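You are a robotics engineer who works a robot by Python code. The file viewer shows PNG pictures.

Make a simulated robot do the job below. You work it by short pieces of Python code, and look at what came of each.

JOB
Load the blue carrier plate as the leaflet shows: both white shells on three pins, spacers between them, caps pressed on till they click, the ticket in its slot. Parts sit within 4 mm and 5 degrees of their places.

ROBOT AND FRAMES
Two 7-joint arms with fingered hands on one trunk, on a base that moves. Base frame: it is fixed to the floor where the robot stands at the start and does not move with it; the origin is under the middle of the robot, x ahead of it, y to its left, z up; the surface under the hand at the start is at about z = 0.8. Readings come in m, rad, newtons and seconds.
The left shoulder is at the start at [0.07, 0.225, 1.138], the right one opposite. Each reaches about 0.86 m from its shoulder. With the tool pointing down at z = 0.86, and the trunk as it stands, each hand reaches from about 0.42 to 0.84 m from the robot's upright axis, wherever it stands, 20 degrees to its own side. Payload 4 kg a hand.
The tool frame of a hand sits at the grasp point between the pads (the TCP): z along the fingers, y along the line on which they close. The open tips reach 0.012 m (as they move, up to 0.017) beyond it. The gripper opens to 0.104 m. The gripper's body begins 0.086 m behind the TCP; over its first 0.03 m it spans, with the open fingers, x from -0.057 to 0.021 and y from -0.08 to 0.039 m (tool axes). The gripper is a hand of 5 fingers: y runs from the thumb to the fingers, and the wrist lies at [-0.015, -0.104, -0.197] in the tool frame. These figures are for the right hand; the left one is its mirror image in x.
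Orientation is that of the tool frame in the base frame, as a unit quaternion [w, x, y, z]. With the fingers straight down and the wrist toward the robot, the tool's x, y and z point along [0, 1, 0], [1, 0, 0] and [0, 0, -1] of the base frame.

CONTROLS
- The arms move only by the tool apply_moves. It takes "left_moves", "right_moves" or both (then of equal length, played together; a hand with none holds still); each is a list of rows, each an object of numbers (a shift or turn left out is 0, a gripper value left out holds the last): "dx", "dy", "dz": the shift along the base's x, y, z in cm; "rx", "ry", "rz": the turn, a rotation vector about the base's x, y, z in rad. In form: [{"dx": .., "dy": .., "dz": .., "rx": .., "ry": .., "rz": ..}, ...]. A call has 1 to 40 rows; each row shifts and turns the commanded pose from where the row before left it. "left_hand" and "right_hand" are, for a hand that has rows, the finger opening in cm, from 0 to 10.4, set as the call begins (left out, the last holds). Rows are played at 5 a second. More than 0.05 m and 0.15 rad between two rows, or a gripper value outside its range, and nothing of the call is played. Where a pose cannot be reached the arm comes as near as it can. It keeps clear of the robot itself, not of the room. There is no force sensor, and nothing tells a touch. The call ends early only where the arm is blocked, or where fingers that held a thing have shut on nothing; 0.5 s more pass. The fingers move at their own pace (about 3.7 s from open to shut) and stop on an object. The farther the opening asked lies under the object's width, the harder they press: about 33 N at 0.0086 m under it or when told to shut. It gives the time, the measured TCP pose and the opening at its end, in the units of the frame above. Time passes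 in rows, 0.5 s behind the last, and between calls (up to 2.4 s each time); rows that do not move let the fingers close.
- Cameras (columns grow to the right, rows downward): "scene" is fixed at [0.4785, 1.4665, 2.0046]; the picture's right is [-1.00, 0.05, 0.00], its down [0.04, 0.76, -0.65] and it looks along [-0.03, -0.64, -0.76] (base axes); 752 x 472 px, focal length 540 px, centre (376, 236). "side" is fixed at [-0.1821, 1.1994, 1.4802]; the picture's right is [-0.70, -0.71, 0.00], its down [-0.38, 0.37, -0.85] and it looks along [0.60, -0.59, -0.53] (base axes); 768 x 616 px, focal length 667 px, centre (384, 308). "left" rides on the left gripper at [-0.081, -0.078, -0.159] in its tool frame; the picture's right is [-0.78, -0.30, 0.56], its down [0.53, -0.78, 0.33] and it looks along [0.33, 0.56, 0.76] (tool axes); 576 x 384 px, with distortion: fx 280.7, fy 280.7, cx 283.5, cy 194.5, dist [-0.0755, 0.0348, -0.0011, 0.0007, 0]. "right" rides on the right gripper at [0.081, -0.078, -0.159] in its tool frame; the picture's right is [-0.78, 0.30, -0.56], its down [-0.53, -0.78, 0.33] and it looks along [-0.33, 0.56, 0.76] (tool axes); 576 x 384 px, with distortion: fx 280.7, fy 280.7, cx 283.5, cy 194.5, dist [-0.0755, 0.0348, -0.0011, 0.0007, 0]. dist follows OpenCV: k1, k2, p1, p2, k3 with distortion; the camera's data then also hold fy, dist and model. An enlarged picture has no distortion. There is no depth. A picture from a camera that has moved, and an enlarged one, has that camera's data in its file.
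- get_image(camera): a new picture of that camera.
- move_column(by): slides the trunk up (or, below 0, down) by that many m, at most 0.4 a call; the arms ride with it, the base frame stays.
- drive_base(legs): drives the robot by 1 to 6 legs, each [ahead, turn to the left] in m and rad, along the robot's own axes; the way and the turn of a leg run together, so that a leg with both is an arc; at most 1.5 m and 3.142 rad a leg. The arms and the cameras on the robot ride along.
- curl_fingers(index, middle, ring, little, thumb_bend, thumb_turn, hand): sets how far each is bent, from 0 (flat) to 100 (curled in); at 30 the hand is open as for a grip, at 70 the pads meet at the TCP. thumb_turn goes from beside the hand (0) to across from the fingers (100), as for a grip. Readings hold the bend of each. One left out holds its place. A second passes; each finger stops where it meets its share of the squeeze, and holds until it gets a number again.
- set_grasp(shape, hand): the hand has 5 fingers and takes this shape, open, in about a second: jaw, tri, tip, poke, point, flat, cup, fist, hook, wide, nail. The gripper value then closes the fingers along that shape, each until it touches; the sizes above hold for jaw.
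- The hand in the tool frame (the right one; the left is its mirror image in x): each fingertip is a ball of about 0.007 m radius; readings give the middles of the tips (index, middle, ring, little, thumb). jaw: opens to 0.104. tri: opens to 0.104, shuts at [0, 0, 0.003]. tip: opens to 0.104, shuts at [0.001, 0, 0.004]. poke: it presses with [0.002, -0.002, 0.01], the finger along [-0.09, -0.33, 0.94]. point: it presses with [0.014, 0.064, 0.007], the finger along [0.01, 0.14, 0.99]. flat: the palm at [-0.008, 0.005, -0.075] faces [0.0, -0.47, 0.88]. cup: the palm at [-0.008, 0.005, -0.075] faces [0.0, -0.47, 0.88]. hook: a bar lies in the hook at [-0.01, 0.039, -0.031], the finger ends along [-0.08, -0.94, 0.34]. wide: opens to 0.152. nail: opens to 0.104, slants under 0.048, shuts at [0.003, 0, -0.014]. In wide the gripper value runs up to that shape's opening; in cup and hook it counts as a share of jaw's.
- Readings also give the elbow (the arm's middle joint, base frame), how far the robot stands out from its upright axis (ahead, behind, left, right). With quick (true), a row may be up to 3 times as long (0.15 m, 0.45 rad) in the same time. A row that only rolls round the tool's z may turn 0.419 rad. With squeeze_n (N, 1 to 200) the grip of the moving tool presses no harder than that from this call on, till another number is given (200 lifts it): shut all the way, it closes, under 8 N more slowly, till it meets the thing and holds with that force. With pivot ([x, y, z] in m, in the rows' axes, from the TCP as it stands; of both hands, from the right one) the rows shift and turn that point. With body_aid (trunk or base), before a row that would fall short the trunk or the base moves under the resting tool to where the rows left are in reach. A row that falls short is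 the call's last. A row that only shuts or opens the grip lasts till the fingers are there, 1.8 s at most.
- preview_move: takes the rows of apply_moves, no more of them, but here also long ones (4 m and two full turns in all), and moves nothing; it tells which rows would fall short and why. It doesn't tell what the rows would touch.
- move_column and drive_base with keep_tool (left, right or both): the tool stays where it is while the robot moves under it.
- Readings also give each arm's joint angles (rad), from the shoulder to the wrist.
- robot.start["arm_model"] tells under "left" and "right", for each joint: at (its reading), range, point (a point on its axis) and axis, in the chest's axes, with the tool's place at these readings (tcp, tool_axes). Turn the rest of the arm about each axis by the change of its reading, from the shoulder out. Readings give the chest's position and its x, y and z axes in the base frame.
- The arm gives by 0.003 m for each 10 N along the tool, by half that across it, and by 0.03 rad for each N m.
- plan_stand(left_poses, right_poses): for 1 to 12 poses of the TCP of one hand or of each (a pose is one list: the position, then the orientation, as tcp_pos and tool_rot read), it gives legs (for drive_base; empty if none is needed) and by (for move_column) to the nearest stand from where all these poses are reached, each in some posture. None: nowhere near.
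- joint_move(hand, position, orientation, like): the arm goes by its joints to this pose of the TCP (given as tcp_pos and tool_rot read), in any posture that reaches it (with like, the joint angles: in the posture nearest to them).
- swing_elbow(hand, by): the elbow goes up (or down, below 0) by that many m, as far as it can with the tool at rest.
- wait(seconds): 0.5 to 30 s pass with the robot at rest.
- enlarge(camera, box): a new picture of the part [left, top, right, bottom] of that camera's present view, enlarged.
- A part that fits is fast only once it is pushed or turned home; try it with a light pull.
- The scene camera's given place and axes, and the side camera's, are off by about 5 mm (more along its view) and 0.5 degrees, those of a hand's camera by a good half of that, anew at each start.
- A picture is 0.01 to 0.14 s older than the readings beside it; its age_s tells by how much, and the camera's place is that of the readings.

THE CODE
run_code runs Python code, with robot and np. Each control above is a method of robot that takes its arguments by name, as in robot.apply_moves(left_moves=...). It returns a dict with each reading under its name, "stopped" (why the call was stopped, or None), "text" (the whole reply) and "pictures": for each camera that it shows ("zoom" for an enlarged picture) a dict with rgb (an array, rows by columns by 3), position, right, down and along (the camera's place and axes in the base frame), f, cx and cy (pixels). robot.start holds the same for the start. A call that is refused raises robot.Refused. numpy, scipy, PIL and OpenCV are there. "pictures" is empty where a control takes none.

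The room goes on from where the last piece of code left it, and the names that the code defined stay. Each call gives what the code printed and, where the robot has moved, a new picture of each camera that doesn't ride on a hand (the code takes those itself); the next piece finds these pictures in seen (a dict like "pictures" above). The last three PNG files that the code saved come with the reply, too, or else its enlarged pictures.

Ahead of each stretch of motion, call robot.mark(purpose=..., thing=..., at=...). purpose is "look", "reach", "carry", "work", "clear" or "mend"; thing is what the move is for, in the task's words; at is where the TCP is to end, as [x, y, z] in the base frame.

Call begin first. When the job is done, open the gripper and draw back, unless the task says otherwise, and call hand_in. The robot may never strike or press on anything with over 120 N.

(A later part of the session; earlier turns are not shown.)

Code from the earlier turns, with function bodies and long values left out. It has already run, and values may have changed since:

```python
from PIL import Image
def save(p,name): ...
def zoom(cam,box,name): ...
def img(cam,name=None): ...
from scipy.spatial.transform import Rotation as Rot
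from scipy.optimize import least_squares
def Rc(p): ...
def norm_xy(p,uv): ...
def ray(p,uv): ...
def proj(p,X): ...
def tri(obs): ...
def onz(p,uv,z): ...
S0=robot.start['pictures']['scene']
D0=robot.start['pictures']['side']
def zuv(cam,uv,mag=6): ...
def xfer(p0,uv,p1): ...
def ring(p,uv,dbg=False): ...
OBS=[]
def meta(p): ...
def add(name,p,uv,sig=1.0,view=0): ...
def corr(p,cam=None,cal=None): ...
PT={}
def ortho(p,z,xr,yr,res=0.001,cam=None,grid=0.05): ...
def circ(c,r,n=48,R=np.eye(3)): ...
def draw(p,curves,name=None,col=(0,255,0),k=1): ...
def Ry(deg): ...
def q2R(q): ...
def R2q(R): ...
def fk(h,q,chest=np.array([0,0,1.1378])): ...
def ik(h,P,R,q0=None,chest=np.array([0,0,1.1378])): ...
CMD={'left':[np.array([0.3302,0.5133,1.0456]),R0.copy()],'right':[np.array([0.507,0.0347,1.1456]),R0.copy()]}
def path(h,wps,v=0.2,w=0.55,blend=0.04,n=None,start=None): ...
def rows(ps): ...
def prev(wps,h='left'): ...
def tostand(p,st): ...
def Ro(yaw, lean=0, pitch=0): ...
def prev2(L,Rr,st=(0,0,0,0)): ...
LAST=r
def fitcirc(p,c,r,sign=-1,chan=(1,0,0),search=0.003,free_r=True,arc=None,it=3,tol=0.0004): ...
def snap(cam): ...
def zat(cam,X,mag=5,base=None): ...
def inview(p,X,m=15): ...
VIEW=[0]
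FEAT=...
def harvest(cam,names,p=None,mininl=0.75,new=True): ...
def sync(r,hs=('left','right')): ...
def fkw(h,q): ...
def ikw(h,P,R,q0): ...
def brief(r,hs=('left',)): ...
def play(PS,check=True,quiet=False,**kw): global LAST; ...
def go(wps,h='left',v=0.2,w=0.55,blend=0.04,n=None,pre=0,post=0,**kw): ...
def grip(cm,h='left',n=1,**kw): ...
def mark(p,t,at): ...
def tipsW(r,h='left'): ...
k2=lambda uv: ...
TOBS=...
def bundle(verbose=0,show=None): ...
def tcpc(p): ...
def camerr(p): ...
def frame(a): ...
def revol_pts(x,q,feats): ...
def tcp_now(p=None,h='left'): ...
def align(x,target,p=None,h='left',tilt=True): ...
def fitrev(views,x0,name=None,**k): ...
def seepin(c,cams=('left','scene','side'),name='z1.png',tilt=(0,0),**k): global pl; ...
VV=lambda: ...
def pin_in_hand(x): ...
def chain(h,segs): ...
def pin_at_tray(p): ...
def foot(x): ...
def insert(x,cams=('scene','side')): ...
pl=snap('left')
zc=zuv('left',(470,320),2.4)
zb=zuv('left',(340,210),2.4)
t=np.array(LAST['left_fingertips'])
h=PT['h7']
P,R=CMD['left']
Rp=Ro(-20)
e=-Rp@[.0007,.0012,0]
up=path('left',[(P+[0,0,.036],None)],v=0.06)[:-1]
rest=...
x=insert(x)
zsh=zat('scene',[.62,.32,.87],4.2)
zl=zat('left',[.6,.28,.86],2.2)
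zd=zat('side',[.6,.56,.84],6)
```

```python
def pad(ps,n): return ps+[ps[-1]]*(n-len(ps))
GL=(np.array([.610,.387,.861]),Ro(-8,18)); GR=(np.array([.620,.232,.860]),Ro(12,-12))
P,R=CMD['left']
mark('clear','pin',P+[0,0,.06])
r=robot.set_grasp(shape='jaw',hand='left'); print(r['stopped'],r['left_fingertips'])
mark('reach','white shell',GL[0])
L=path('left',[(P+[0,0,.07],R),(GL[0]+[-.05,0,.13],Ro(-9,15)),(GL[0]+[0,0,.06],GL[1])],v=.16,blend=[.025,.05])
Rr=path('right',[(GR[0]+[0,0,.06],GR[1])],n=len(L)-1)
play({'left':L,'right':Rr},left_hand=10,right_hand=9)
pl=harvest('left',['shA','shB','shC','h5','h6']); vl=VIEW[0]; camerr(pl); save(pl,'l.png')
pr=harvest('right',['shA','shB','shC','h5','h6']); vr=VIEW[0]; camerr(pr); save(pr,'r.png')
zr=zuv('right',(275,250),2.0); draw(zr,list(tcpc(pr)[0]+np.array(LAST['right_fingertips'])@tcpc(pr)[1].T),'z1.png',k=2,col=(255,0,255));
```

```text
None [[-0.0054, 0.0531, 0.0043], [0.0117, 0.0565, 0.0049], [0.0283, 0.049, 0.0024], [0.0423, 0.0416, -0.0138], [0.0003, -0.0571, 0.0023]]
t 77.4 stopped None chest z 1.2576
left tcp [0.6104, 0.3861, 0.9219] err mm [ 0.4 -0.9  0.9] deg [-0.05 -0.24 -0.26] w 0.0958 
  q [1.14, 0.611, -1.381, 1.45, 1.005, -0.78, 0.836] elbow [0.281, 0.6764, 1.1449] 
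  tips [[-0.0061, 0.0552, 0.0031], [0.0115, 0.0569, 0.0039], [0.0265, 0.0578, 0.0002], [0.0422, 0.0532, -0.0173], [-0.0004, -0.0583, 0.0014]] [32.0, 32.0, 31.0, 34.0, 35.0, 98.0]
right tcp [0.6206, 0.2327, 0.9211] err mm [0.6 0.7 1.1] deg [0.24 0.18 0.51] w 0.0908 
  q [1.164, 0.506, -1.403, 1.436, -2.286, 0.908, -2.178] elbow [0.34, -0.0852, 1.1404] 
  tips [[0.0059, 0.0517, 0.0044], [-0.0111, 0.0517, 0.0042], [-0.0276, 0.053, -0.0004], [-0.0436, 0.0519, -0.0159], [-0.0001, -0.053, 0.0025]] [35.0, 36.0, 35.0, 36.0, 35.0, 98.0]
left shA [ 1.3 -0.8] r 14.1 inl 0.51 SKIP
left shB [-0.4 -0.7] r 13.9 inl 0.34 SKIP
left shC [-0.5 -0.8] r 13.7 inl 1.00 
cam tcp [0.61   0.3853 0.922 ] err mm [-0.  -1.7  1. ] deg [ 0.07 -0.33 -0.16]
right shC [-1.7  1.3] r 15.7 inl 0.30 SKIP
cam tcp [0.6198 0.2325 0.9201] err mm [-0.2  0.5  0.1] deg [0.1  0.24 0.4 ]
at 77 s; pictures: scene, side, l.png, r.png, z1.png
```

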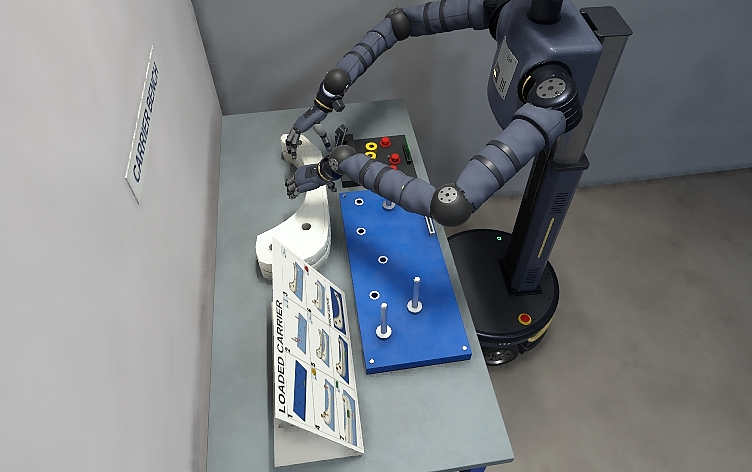

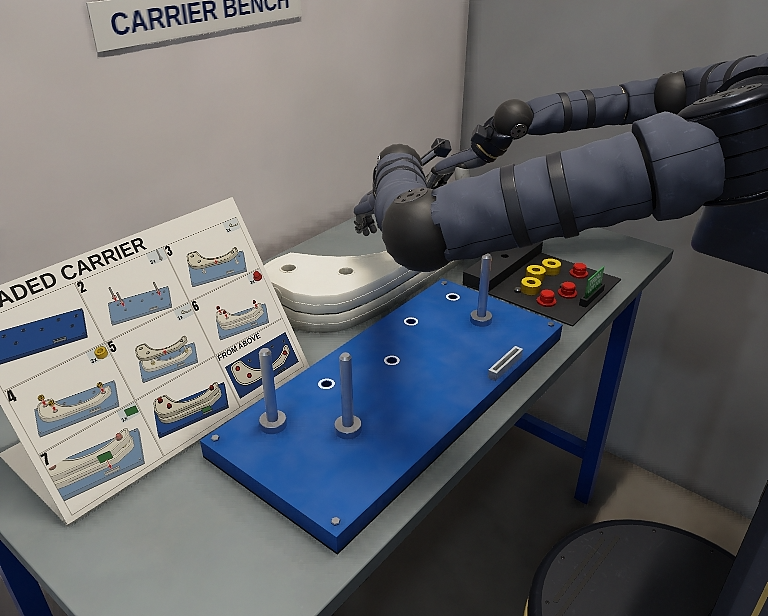

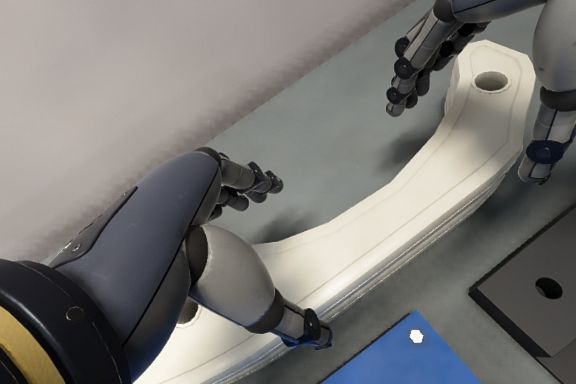

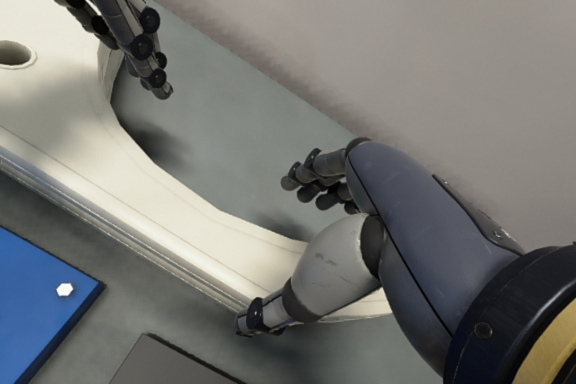

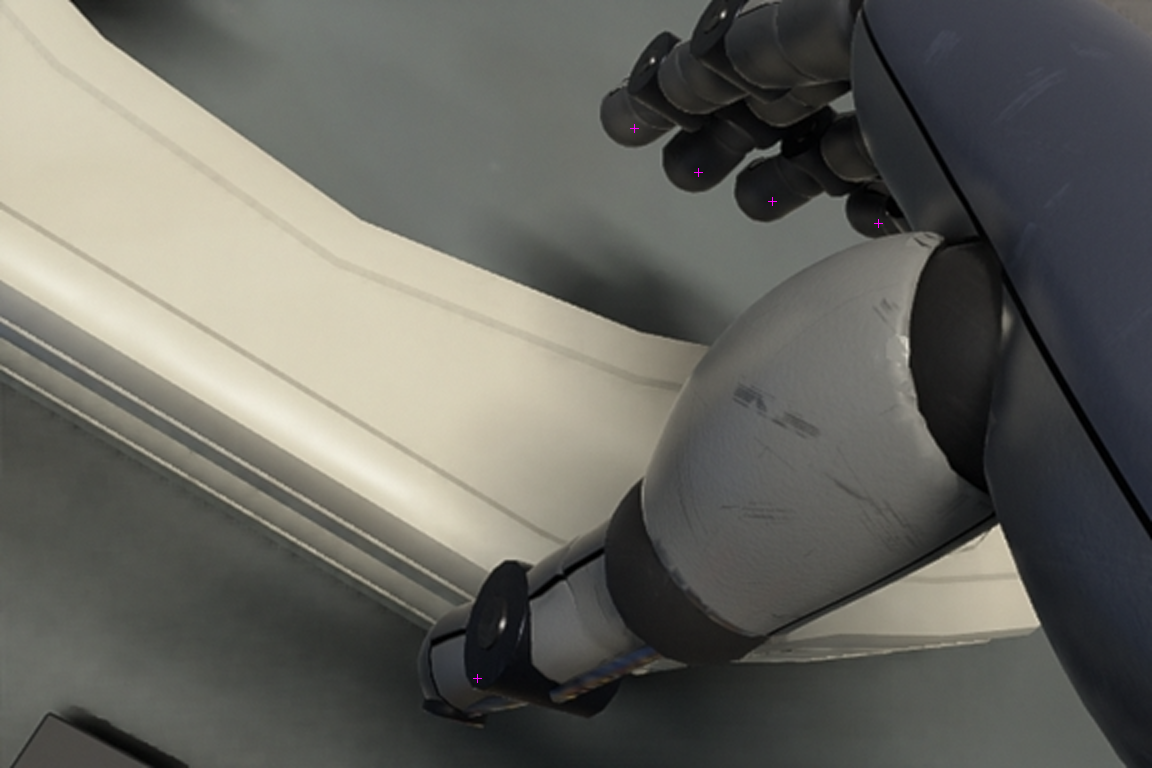

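```python
for i,uv in enumerate([(632,115),(695,160),(766,190)]): TOBS.append(('right',np.array(LAST['right_fingertips'][i]),meta(zr),k2(uv),1.5))
def both(Lw,Rw,n=None,post=0,v=.1,blend=.03,**kw):
    n=n or max(len(path('left',Lw,v=v,blend=blend)),len(path('right',Rw,v=v,blend=blend)))-1
    L=path('left',Lw,n=n,blend=blend); Rr=path('right',Rw,n=n,blend=blend)
    return play({'left':pad(L,n+1+post),'right':pad(Rr,n+1+post)},**kw)
both([GL],[GR],v=.08,left_hand=9.5,right_hand=8.6)
play({'left':[tuple(CMD['left'])]*3,'right':[tuple(CMD['right'])]*3},check=False,left_hand=4.0,right_hand=4.0,squeeze_n=25)
def seeshell(P0,cams=('scene','side','left','right'),search=.005,verbose=True):
    out={}; B={c:(snap(c) if c in('left','right') else (S0 if c=='scene' else D0)) for c in cams}
    for n,X in P0.items():
        out[n]=[]
        for c in cams:
            if not inview(B[c],X,8): continue
            z=zat(c,X,6 if c in('scene','side') else 3,B[c]); k=dict(FEAT['shA']); k['search']=search
            cc,r_,inl,uv=fitcirc(z,X,**k); ok=inl>.6 and abs(r_-.0137)<.0007
            if verbose and ok: print(n,c,np.round((cc-X)[:2]*1000,1),'r %.1f inl %.2f'%(r_*1000,inl))
            if ok: out[n].append((corr(z),uv,c))
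    return out
SH={n:PT[n].copy() for n in('shA','shB','shC')}
o=seeshell(SH)
pl=snap('left');pr=snap('right');save(pl,'l.png');save(pr,'r.png')
```

```text
t 79.0 stopped None chest z 1.2581
left tcp [0.6104, 0.3867, 0.8625] err mm [ 0.4 -0.3  1.5] deg [ 0.02 -0.51 -0.38] w 0.0965 
  q [1.061, 0.571, -1.421, 1.347, 0.956, -0.66, 0.82] elbow [0.2778, 0.663, 1.1199] 
  tips [[-0.0061, 0.0505, 0.0046], [0.01, 0.0551, 0.0039], [0.0271, 0.0555, 0.0006], [0.0424, 0.0562, -0.0176], [-0.0001, -0.0557, 0.0027]] [35.0, 33.0, 34.0, 32.0, 32.0, 97.0]
right tcp [0.6197, 0.2341, 0.8597] err mm [-0.3  2.1 -0.3] deg [0.24 0.18 0.51] w 0.0861 
  q [1.077, 0.463, -1.436, 1.325, -2.354, 0.789, -2.176] elbow [0.3351, -0.0744, 1.118] 
  tips [[0.0054, 0.0498, 0.0039], [-0.0103, 0.05, 0.0039], [-0.0273, 0.0507, -0.0004], [-0.043, 0.0512, -0.0163], [-0.0003, -0.0514, 0.003]] [37.0, 37.0, 37.0, 37.0, 38.0, 98.0]
t 80.7 stopped None chest z 1.258
left tcp [0.6093, 0.3865, 0.8608] err mm [-0.7 -0.5 -0.2] deg [ 0.02 -0.51 -0.38] w 0.0595 
  q [1.059, 0.569, -1.421, 1.344, 0.96, -0.656, 0.817] elbow [0.2791, 0.6631, 1.1187] 
  tips [[-0.0062, 0.0309, 0.0042], [0.0114, 0.0327, 0.0042], [0.0277, 0.0386, -0.0004], [0.0433, 0.0561, -0.0194], [-0.0002, -0.0429, 0.0037]] [51.0, 51.0, 47.0, 32.0, 44.0, 99.0]
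right tcp [0.6199, 0.2346, 0.8598] err mm [-0.1  2.6 -0.2] deg [-0.02  0.31  1.34] w 0.0498 
  q [1.082, 0.463, -1.44, 1.321, -2.337, 0.784, -2.199] elbow [0.3353, -0.0749, 1.1161] 
  tips [[0.005, 0.0292, 0.0018], [-0.0109, 0.0303, 0.0037], [-0.0268, 0.0309, 0.0001], [-0.042, 0.0447, -0.0131], [0.0009, -0.0409, 0.003]] [54.0, 53.0, 51.0, 42.0, 51.0, 99.0]
shA side [-0.5  0.6] r 13.7 inl 1.00
shA left [-2.1 -1.1] r 13.7 inl 0.67
shB scene [-1.1  1.5] r 13.7 inl 0.98
shB side [-1.1  1.3] r 13.7 inl 0.96
at 81 s; pictures: scene, side, l.png, r.png
```

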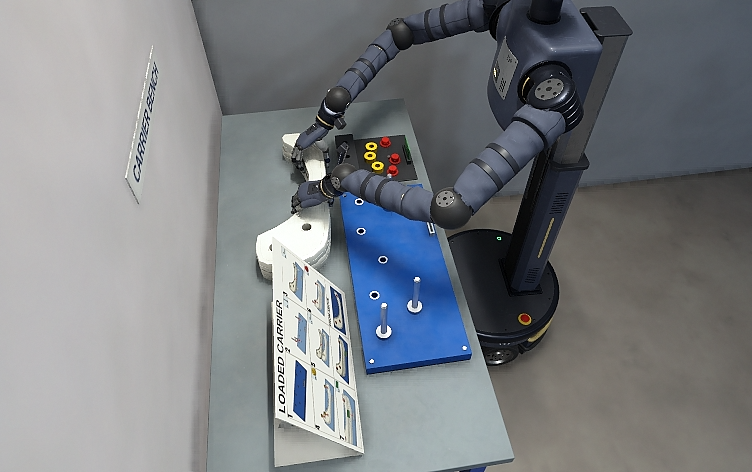

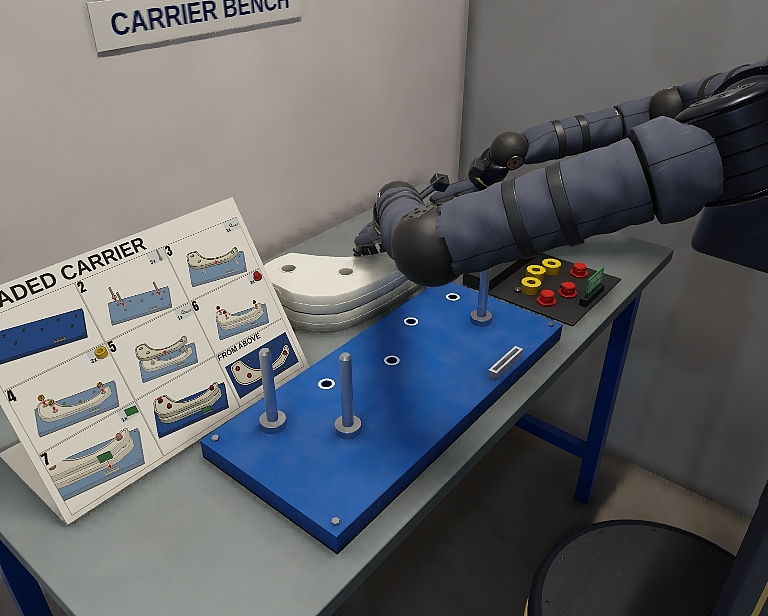

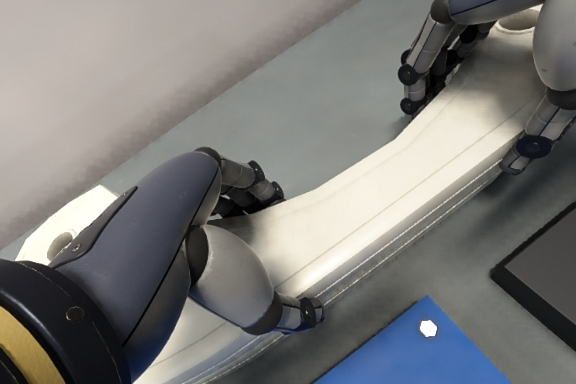

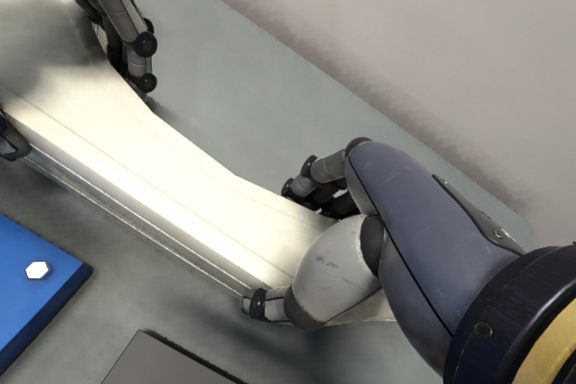

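```python
I3=np.eye(3)
def rigid(c,wps,post=0,v=.1,w=.3,blend=.03,n=None,dry=False,**kw):
    """move both hands as one body; wps = [(shift of point c, rotation)]"""
    ps=path('left',[(c+np.array(d),R) for d,R in wps],v=v,w=w,blend=blend,n=n,start=(np.array(c),I3)); ps=ps+[ps[-1]]*post
    if dry: return ps
    PS={h:[(p+R@(CMD[h][0]-c),R@CMD[h][1]) for p,R in ps] for h in('left','right')}
    r=play(PS,**kw)
    for k in SH: SH[k]=ps[-1][0]+ps[-1][1]@(SH[k]-c)
    return r
MODEL={k:PT[k].copy() for k in SH}
def fitshell(o,prior=(.003,.003,.003,.02,.02,.02)):
    c=np.mean(list(SH.values()),0)
    def pts(x): return {k:c+x[:3]+Rot.from_rotvec(x[3:]).as_matrix()@(v-c) for k,v in SH.items()}
    def f(x):
        P=pts(x); r=[]
        for k,L in o.items():
            for q,uv,cam in L: r+=list((proj(q,P[k])-uv)*((P[k]-q['position'])@q['along'])/q['f']/(.0002 if cam in('scene','side') else .001))
        return np.r_[r,x/prior]
    s=least_squares(f,np.zeros(6),loss='soft_l1',x_scale=1e-3); SH.update(pts(s.x))
    nrm=np.cross(SH['shB']-SH['shA'],SH['shC']-SH['shA']); nrm/=np.linalg.norm(nrm)*np.sign(nrm[2])
    print('d',np.round(s.x[:3]*1000,1),np.round(np.degrees(s.x[3:]),2),'res',np.round(s.fun[:-6],1)); print(SH,'tilt',np.round(np.degrees(nrm[:2]),2))
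fitshell(o,(.003,.003,.0003,.001,.001,.02))
TG={'shA':PT['h1'],'shB':PT['h2'],'shC':PT['h7']}
dT=np.mean([TG[k]-SH[k] for k in SH],0); print(dT)
mark('carry','white shell',CMD['left'][0]+[dT[0],dT[1],.003])
c=np.mean(list(SH.values()),0)
rigid(c,[((0,0,.025),I3)],v=.04)
o=seeshell(SH); fitshell(o)
save(zat('side',SH['shB']-[0,0,.03],4),'z1.png'); save(snap('left'),'l.png')
```

```text
d [-2.1  0.9 -0. ] [-0.01  0.   -0.58] res [-0.   0.1 -1.2 -0.5 -0.1 -0.3 -0.   0.3]
{'shA': array([0.7147, 0.5626, 0.8795]), 'shB': array([0.6308, 0.4956, 0.8794]), 'shC': array([0.6655, 0.1418, 0.8795])} tilt [-0.04  0.01]
[-0.2745  0.2463 -0.0478]
t 82.2 stopped None chest z 1.258
left tcp [0.6109, 0.3865, 0.8859] err mm [ 0.9 -0.5 -0.1] deg [-0.06 -0.42 -0.39] w 0.0592 
  q [1.091, 0.59, -1.401, 1.391, 0.983, -0.709, 0.819] elbow [0.2806, 0.6694, 1.1298] 
  tips [[-0.0062, 0.0309, 0.0042], [0.0108, 0.0315, 0.004], [0.0277, 0.0386, -0.0004], [0.0433, 0.0561, -0.0194], [-0.0002, -0.0429, 0.0037]] [52.0, 51.0, 47.0, 32.0, 44.0, 99.0]
right tcp [0.6211, 0.2347, 0.8841] err mm [ 1.1  2.7 -0.9] deg [-0.03  0.35  0.93] w 0.0496 
  q [1.117, 0.482, -1.428, 1.375, -2.316, 0.838, -2.187] elbow [0.3411, -0.0783, 1.1276] 
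  tips [[0.0048, 0.029, 0.0035], [-0.0118, 0.0297, 0.0037], [-0.028, 0.0322, -0.0008], [-0.042, 0.0447, -0.0131], [0.0009, -0.0395, 0.0027]] [54.0, 52.0, 51.0, 43.0, 51.0, 99.0]
shA scene [0.5 1.9] r 13.8 inl 0.61
shA side [-1.9  2.1] r 13.6 inl 0.99
shA left [ 0.  -2.6] r 13.6 inl 0.62
shB scene [0.9 1.2] r 13.7 inl 0.91
shB side [-0.3  1.3] r 13.7 inl 0.96
d [ 0.9  0.2 -0.5] [-0.43  0.33 -0.03] res [-0.4 -0.6 -0.3  0.5 -0.4  1.3  0.2 -0.4 -0.   0.3]
{'shA': array([0.7157, 0.5628, 0.9025]), 'shB': array([0.6317, 0.4957, 0.9035]), 'shC': array([0.6663, 0.142 , 0.906 ])} tilt [0.29 0.44]
at 82 s; pictures: scene, side, z1.png, l.png
```

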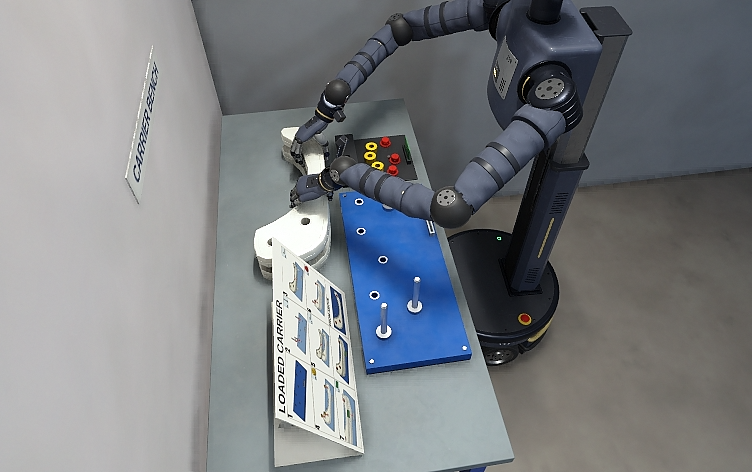

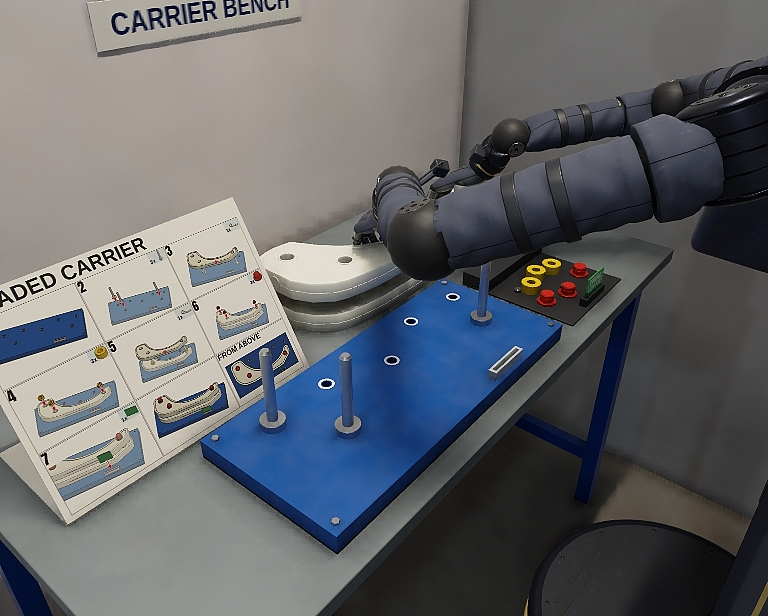

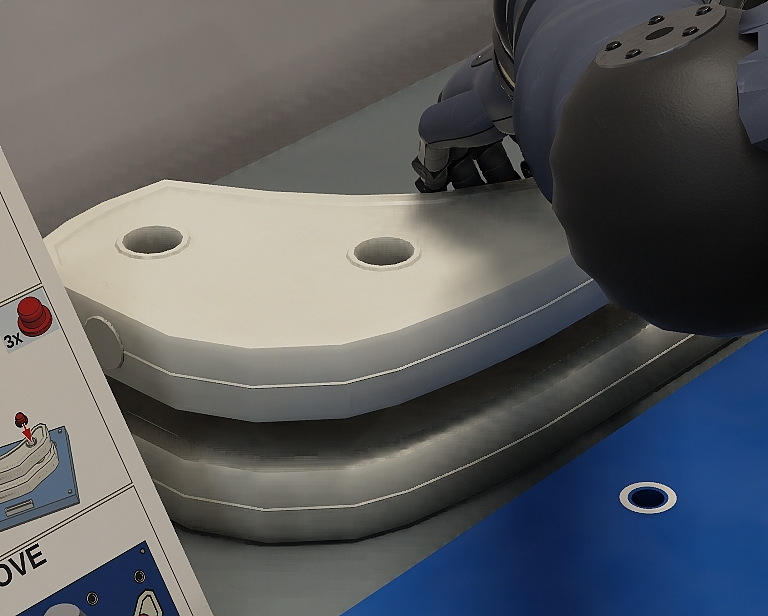

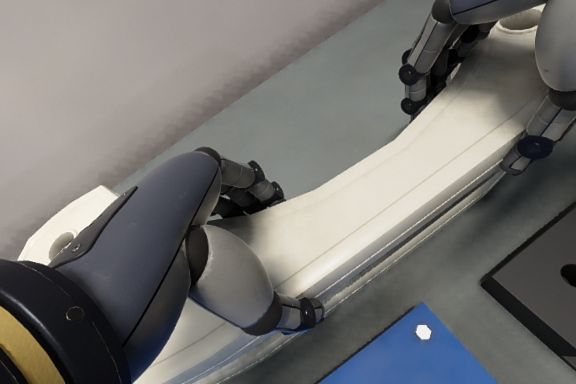

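```python
OUT0=np.array([(.761,.52),(.765,.553),(.75,.605),(.724,.62),(.68,.622),(.64,.61),(.608,.592),(.583,.562),(.571,.53),(.568,.46),(.575,.40),(.585,.285),(.5915,.22),(.5995,.18),(.655,.104),(.675,.093),(.72,.098),(.728,.113),(.693,.155),(.653,.222),(.635,.283),(.6335,.35),(.642,.395),(.661,.436),(.686,.465),(.72,.494)])
OUT0=np.vstack([np.linspace(a,b,6) for a,b in zip(OUT0,np.roll(OUT0,-1,0))])
def kabsch(A,B):
    A=np.array(A);B=np.array(B); R=Rot.align_vectors(B-B.mean(0),A-A.mean(0))[0].as_matrix(); return A.mean(0),B.mean(0),R
def outline(S=None):
    S=S or SH; a,b,R=kabsch([MODEL[k] for k in S],[S[k] for k in S])
    return np.vstack([(np.c_[OUT0,np.full(len(OUT0),z)]-a)@R.T+b for z in (.84,.86,.88)])
def totarget(ztop):
    a,b,R=kabsch([SH[k] for k in SH],[np.r_[TG[k][:2],ztop] for k in SH]); return a,b-a,R
u,v_=np.meshgrid(np.linspace(0,1,60),np.linspace(0,1,45))
LEAF=np.array([.5376,.663,.8])+np.outer(u.ravel(),[-.04,.421,0])+np.outer(v_.ravel(),[.144,.015,.263])
PINS=np.vstack([np.c_[np.tile(t[:2],(14,1)),np.linspace(.84,.962,14)] for t in TG.values()])
from scipy.spatial import cKDTree
def clearance(c,ps):
    O=outline(); tl=cKDTree(LEAF); tp=cKDTree(PINS)
    print('leaflet',np.round([tl.query((O-c)@R.T+p)[0].min()*100 for p,R in ps],1)); print('pins',np.round([tp.query((O-c)@R.T+p)[0].min()*100 for p,R in ps],1))
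    return min(tl.query((O-c)@R.T+p)[0].min() for p,R in ps)
c,d,R=totarget(1.02); print(d,np.degrees(Rot.from_matrix(R).as_rotvec()))
wps=[((-.03,0,d[2]*.75),I3),((-.185,.01,d[2]+.004),R),(d,R)]
assert clearance(c,rigid(c,wps,v=.13,blend=[.05,.07],dry=True))>.03
rigid(c,wps,v=.13,blend=[.05,.07])
o=seeshell(SH); fitshell(o); print({k:np.round((SH[k]-TG[k])*1000,1) for k in SH})
save(snap('left'),'l.png'); save(snap('right'),'r.png')
```

```text
[-0.2754  0.2461  0.116 ] [ 0.4414 -0.2861  1.5111]
leaflet [ 7.1  6.8  6.2  5.7  5.1  4.7  4.7  4.8  5.6  6.3  7.   7.9  8.3  8.5  9.   9.6 10.2 10.8 11.3 11.8 12.1]
pins [17.6 17.3 16.6 15.7 14.2 12.1  9.7  7.2  4.8  2.7  2.   2.6  3.3  2.9  2.6  2.4  2.2  2.   2.8  3.2  3.3]
t 86.7 stopped None chest z 1.2569
left tcp [0.3339, 0.6318, 1.0035] err mm [-1.2  0.1  1.9] deg [-0.15 -0.33  0.18] w 0.0576 
  q [1.044, 1.841, -1.405, 2.257, 1.576, -0.51, 0.305] elbow [-0.0395, 0.8116, 1.2971] 
  tips [[-0.0062, 0.0309, 0.0042], [0.0108, 0.0315, 0.004], [0.0266, 0.0371, 0.0001], [0.0429, 0.058, -0.0199], [-0.0002, -0.0429, 0.0037]] [51.0, 50.0, 47.0, 29.0, 45.0, 99.0]
right tcp [0.349, 0.4787, 0.9997] err mm [-0.2  1.7  0.3] deg [-0.01  0.3   0.78] w 0.0487 
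  q [1.283, -0.091, -1.58, 1.857, -2.513, 1.574, -1.365] elbow [0.368, 0.1072, 1.1611] 
  tips [[0.0062, 0.0282, 0.0037], [-0.0118, 0.0297, 0.0037], [-0.0273, 0.0334, -0.0004], [-0.042, 0.0447, -0.0131], [0.0009, -0.0395, 0.0027]] [53.0, 52.0, 51.0, 42.0, 53.0, 99.0]
shA scene [-2.9 -0.1] r 13.7 inl 1.00
shA side [-0.7 -0.8] r 13.7 inl 0.97
shA left [0.2 3.1] r 14.1 inl 0.64
shB scene [-2.5 -0.9] r 13.7 inl 1.00
shB side [-0.4 -1.8] r 13.7 inl 0.98
d [-1.7  0.3  1.1] [0.18 0.21 0.4 ] res [ 0.1 -1.2 -0.5  0.5  0.4  0.9 -0.  -0.7 -0.6  0.6]
{'shA': array([0.4332, 0.8107, 1.0215]), 'shB': array([0.3515, 0.7409, 1.0216]), 'shC': array([0.3978, 0.3884, 1.0203])} tilt [ 0.21 -0.18]
{'shA': array([ -2.9,   0.5, 189.8]), 'shB': array([ -2.3,   0.1, 189.9]), 'shC': array([  0.1,   0.3, 188.7])}
at 87 s; pictures: scene, side, l.png, r.png
```

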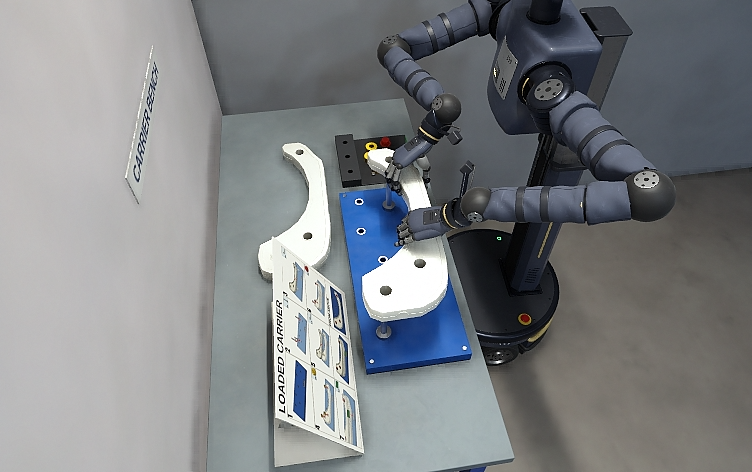

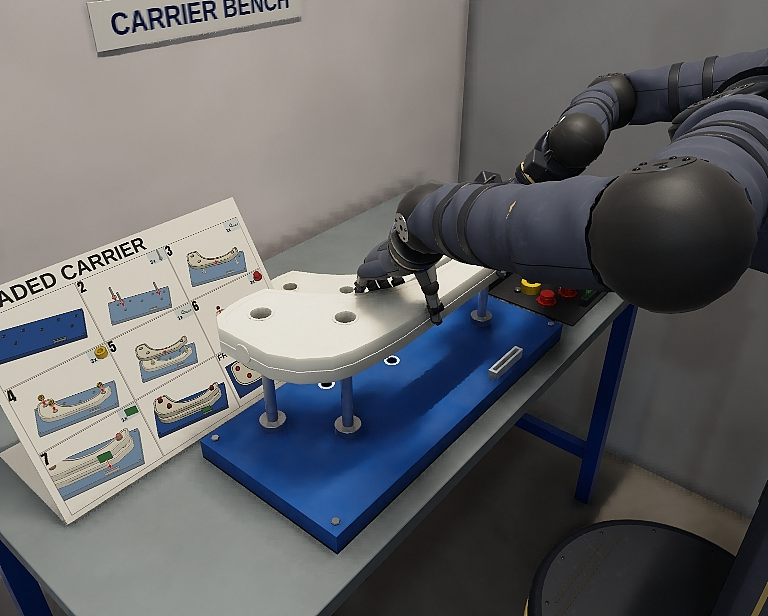

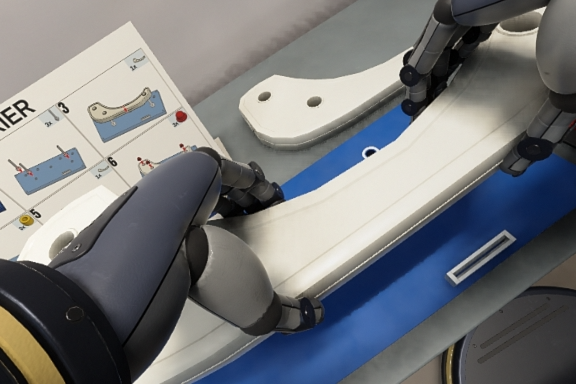

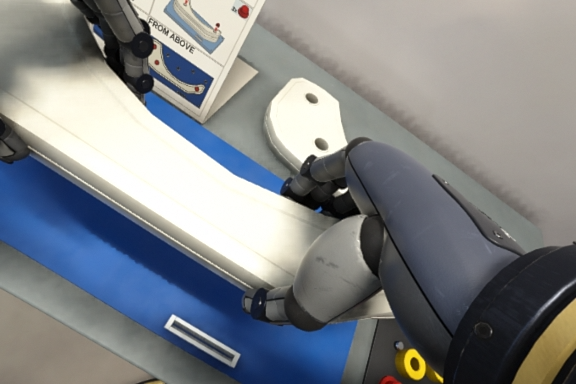

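```python
def showC():
    pl=snap('left'); z1=zat('left',SH['shC'],4,pl); z2=zat('scene',SH['shC'],7); O=outline()[2*len(OUT0):]
    draw(z1,[circ(SH['shC'],.0137)],'z1.png'); draw(z2,[circ(SH['shC'],.0137),O],'z2.png')
    for z in (z1,z2):
        cc,r_,inl,uv=fitcirc(z,SH['shC'],.0137,1,(.33,.33,.33),search=.004,free_r=False,tol=.0006); print(z['cam'],(cc-SH['shC'])*1000,inl)
showC()
```

```text
left [-0.9737  0.6116  0.    ] 0.4777777777777778
scene [-0.3078  1.682   0.    ] 0.6111111111111112
at 87 s; pictures: z1.png, z2.png
```

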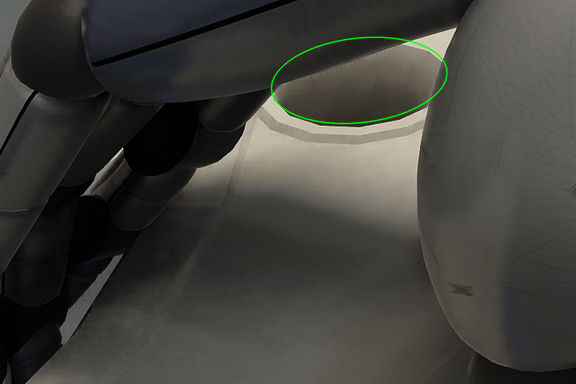

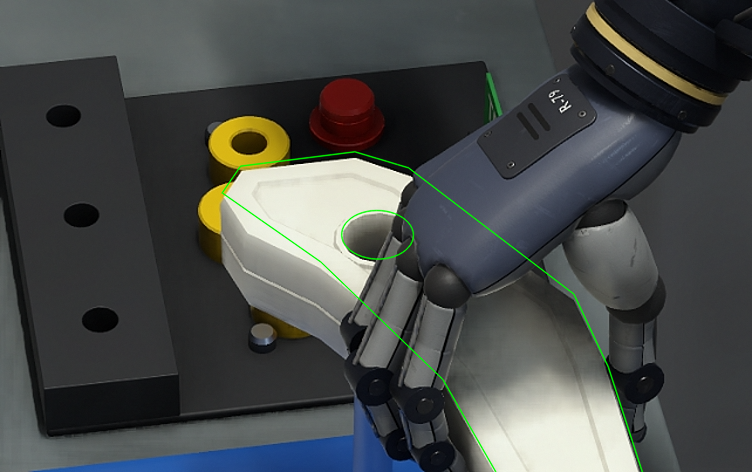

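```python
c,d,R=totarget(1.006)
rigid(c,[(d,R),(d+[0,0,-.02],R)],v=.04,blend=.003)
o=seeshell(SH,cams=('scene','side')); fitshell(o); E={k:np.round((SH[k]-TG[k])*1000,1) for k in SH}; print(E)
assert all(np.linalg.norm(e[:2])<4 and abs(e[2]-154.3)<3.5 for e in E.values()) and len(o['shA'])+len(o['shB'])>=3
c,d,R=totarget(0.97)
rigid(c,[(d,R),(d+[0,0,-.081],R)],v=.06,blend=.005)
o=seeshell(SH,cams=('scene','side')); fitshell(o); E={k:np.round((SH[k]-TG[k])*1000,1) for k in SH}; print(E)
showC()
```

```text
t 88.2 stopped None chest z 1.2569
left tcp [0.337, 0.6325, 0.9682] err mm [0.2 0.8 1.9] deg [-0.16 -0.21 -0.07] w 0.0575 
  q [0.99, 1.782, -1.468, 2.204, 1.513, -0.414, 0.3] elbow [-0.021, 0.8141, 1.2846] 
  tips [[-0.0062, 0.0309, 0.0042], [0.0108, 0.0315, 0.004], [0.0266, 0.0371, 0.0001], [0.0433, 0.0571, -0.0184], [-0.0002, -0.0429, 0.0037]] [51.0, 50.0, 47.0, 30.0, 45.0, 100.0]
right tcp [0.3504, 0.4796, 0.9645] err mm [ 0.6  2.7 -0.2] deg [0.08 0.44 0.92] w 0.0487 
  q [1.241, -0.087, -1.653, 1.82, -2.574, 1.52, -1.339] elbow [0.3635, 0.1064, 1.1483] 
  tips [[0.0062, 0.0282, 0.0037], [-0.0118, 0.0297, 0.0037], [-0.0273, 0.0334, -0.0004], [-0.042, 0.0447, -0.0131], [0.0009, -0.0395, 0.0027]] [53.0, 52.0, 51.0, 42.0, 53.0, 99.0]
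shA scene [2.3 0.4] r 13.6 inl 0.89
shA side [2.1 0.1] r 13.6 inl 0.99
shB scene [1.9 0.7] r 13.6 inl 0.92
shB side [1.8 0.5] r 13.6 inl 1.00
d [ 1.3  0.3 -0. ] [-0.04  0.04 -0.31] res [ 0.1 -0.7 -0.2  0.4  0.  -0.4 -0.5  0.3]
{'shA': array([0.4383, 0.8101, 0.9858]), 'shB': array([0.3557, 0.7414, 0.9859]), 'shC': array([0.3977, 0.3884, 0.9862])} tilt [0.04 0.04]
{'shA': array([  2.2,   0. , 154.1]), 'shB': array([  1.9,   0.6, 154.3]), 'shC': array([ -0. ,   0.3, 154.5])}
t 90.5 stopped None chest z 1.2571
left tcp [0.3366, 0.6323, 0.8701] err mm [1.1 1.2 0.9] deg [-0.03 -0.14 -0.14] w 0.0575 
  q [0.887, 1.609, -1.648, 2.049, 1.082, -0.183, 0.6] elbow [0.0224, 0.8193, 1.2542] 
  tips [[-0.0062, 0.0309, 0.0042], [0.0108, 0.0315, 0.004], [0.0275, 0.0365, 0.0005], [0.0422, 0.0563, -0.0194], [-0.0006, -0.044, 0.0029]] [51.0, 51.0, 47.0, 31.0, 45.0, 99.0]
right tcp [0.3495, 0.4786, 0.8669] err mm [ 0.1  2.2 -0.6] deg [-0.11  0.42  1.02] w 0.0487 
  q [0.998, -0.065, -1.721, 1.677, -2.815, 1.389, -1.4] elbow [0.3341, 0.0968, 1.0798] 
  tips [[0.0062, 0.0282, 0.0037], [-0.0098, 0.03, 0.0046], [-0.0273, 0.0334, -0.0004], [-0.042, 0.0447, -0.0131], [0.0009, -0.0395, 0.0027]] [53.0, 52.0, 51.0, 42.0, 53.0, 99.0]
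shA scene [-0.8  1.2] r 13.7 inl 0.80
shA side [-1.8  1.1] r 13.7 inl 0.80
shB scene [-0.6  0.8] r 13.7 inl 0.80
shB side [-1.2  0.8] r 13.7 inl 0.80
d [-0.5  0.5 -0.3] [-0.18  0.08  0.12] res [ 0.1 -0.4 -0.1  0.2 -0.  -0.2 -0.3  0.2]
{'shA': array([0.4352, 0.8106, 0.8881]), 'shB': array([0.3531, 0.7412, 0.8884]), 'shC': array([0.3978, 0.3886, 0.8895])} tilt [0.08 0.18]
{'shA': array([-0.9,  0.5, 56.4]), 'shB': array([-0.7,  0.5, 56.8]), 'shC': array([ 0.1,  0.5, 57.8])}
left [-2.9384  3.5052  0.    ] 0.4444444444444444
scene [-0.0072  2.7744  0.    ] 0.4111111111111111
at 91 s; pictures: scene, side, z1.png, z2.png
```

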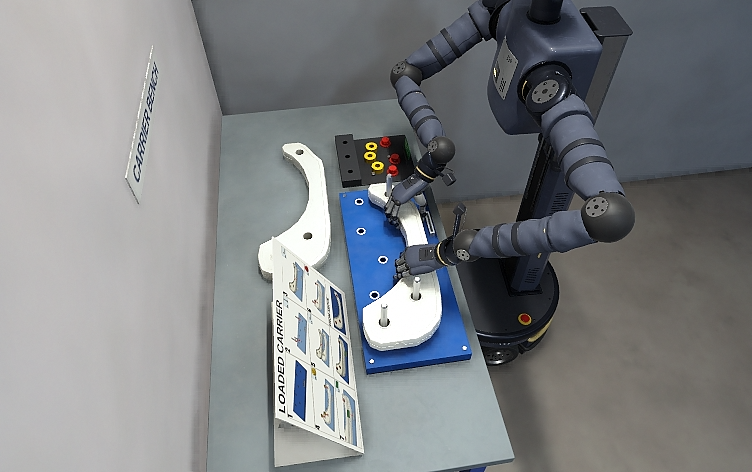

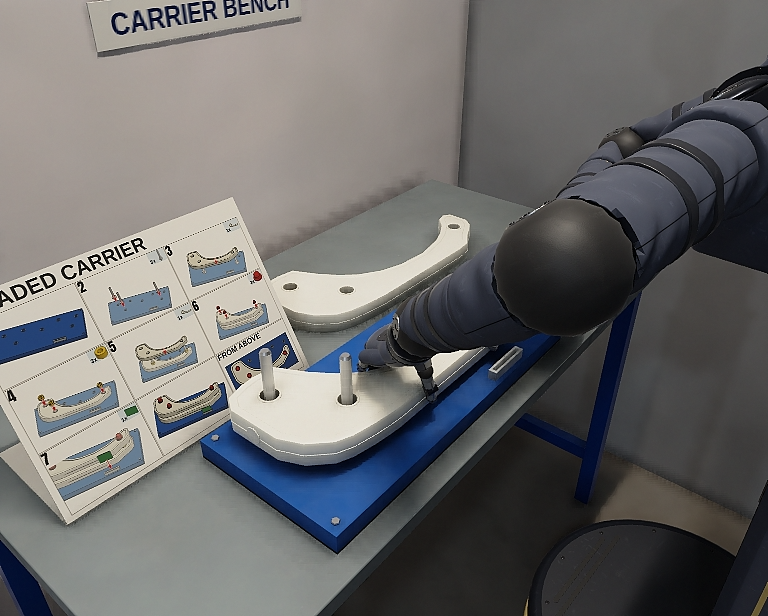

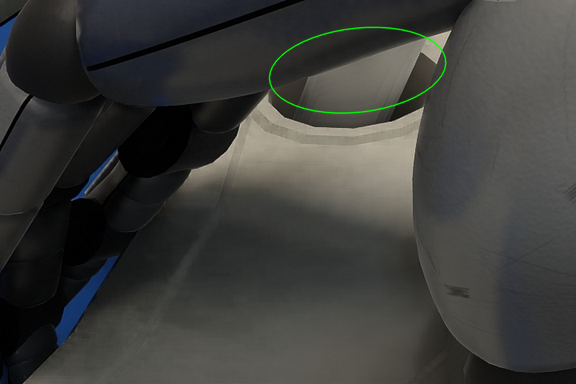

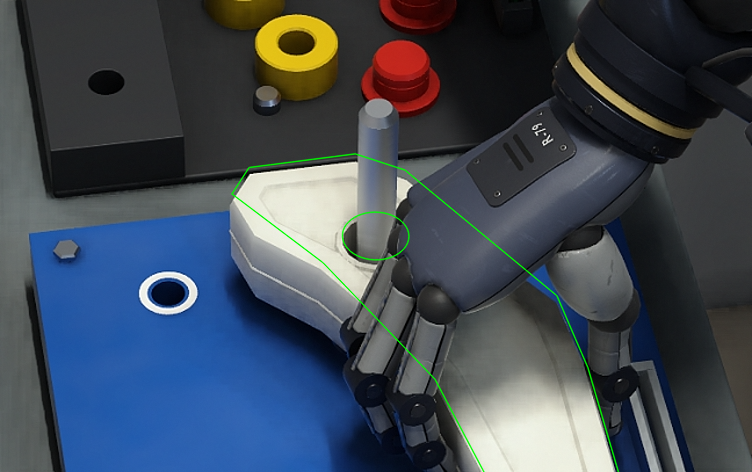

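```python
SH['shC'][2]=.8875
c=np.mean(list(SH.values()),0)
rigid(c,[((.0004,-.0004,-.0062),I3)],v=.02)
o=seeshell(SH,cams=('scene','side')); fitshell(o,(.003,.003,.003,.004,.01,.004)); E={k:np.round((SH[k]-TG[k])*1000,1) for k in SH}; print(E)
assert all(np.linalg.norm(e[:2])<2.2 and e[2]<52 for e in E.values())
mark('clear','white shell',CMD['left'][0]+[0,0,.13])
play({'left':[tuple(CMD['left'])]*2,'right':[tuple(CMD['right'])]*2},check=False,left_hand=10,right_hand=8.4)
o=seeshell(SH,cams=('scene','side')); fitshell(o,(.003,.003,.003,.004,.01,.004)); E={k:np.round((SH[k]-TG[k])*1000,1) for k in SH}; print(E)
```

```text
t 91.7 stopped None chest z 1.2575
left tcp [0.3368, 0.6322, 0.8646] err mm [0.9 1.5 1.6] deg [-0.2  -0.26  0.05] w 0.0573 
  q [0.881, 1.595, -1.655, 2.033, 1.04, -0.169, 0.639] elbow [0.0259, 0.8211, 1.2477] 
  tips [[-0.0062, 0.0309, 0.0042], [0.0105, 0.0322, 0.0039], [0.0271, 0.0385, 0.0006], [0.0434, 0.0563, -0.0192], [-0.0001, -0.0434, 0.0026]] [51.0, 51.0, 47.0, 31.0, 45.0, 99.0]
right tcp [0.3516, 0.4794, 0.8616] err mm [1.8 3.4 0.3] deg [-0.16  0.16  1.15] w 0.049 
  q [0.969, -0.061, -1.705, 1.667, -2.845, 1.389, -1.422] elbow [0.3267, 0.0946, 1.0668] 
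  tips [[0.0062, 0.0282, 0.0037], [-0.0107, 0.0302, 0.0031], [-0.0273, 0.0334, -0.0004], [-0.042, 0.0447, -0.0131], [0.0009, -0.0395, 0.0027]] [53.0, 53.0, 51.0, 42.0, 53.0, 99.0]
shA scene [ 1.2 -1.2] r 13.7 inl 0.80
shA side [ 3.4 -1.4] r 13.8 inl 0.80
shB scene [ 0.9 -0.7] r 13.7 inl 0.80
shB side [ 2.3 -0.8] r 13.8 inl 0.80
d [0.8 0.1 1.5] [ 0.06 -0.39 -0.15] res [ 0.2 -0.1 -0.   0.3 -0.2 -0.1 -0.1 -0.1]
{'shA': array([0.4369, 0.8102, 0.8839]), 'shB': array([0.3546, 0.741 , 0.8836]), 'shC': array([0.3984, 0.3882, 0.8826])} tilt [-0.07 -0.17]
{'shA': array([ 0.8,  0.1, 52.2]), 'shB': array([ 0.8,  0.3, 51.9]), 'shC': array([ 0.6,  0.1, 50.9])}
Traceback (most recent call last):
  File "code62", line 6, in <module>
    assert all(np.linalg.norm(e[:2])<2.2 and e[2]<52 for e in E.values())
           ~~~^^^^^^^^^^^^^^^^^^^^^^^^^^^^^^^^^^^^^^^^^^^^^^^^^^^^^^^^^^^
AssertionError
at 92 s; pictures: scene, side, 566_zoom.png, 567_zoom.png, 568_zoom.png
```

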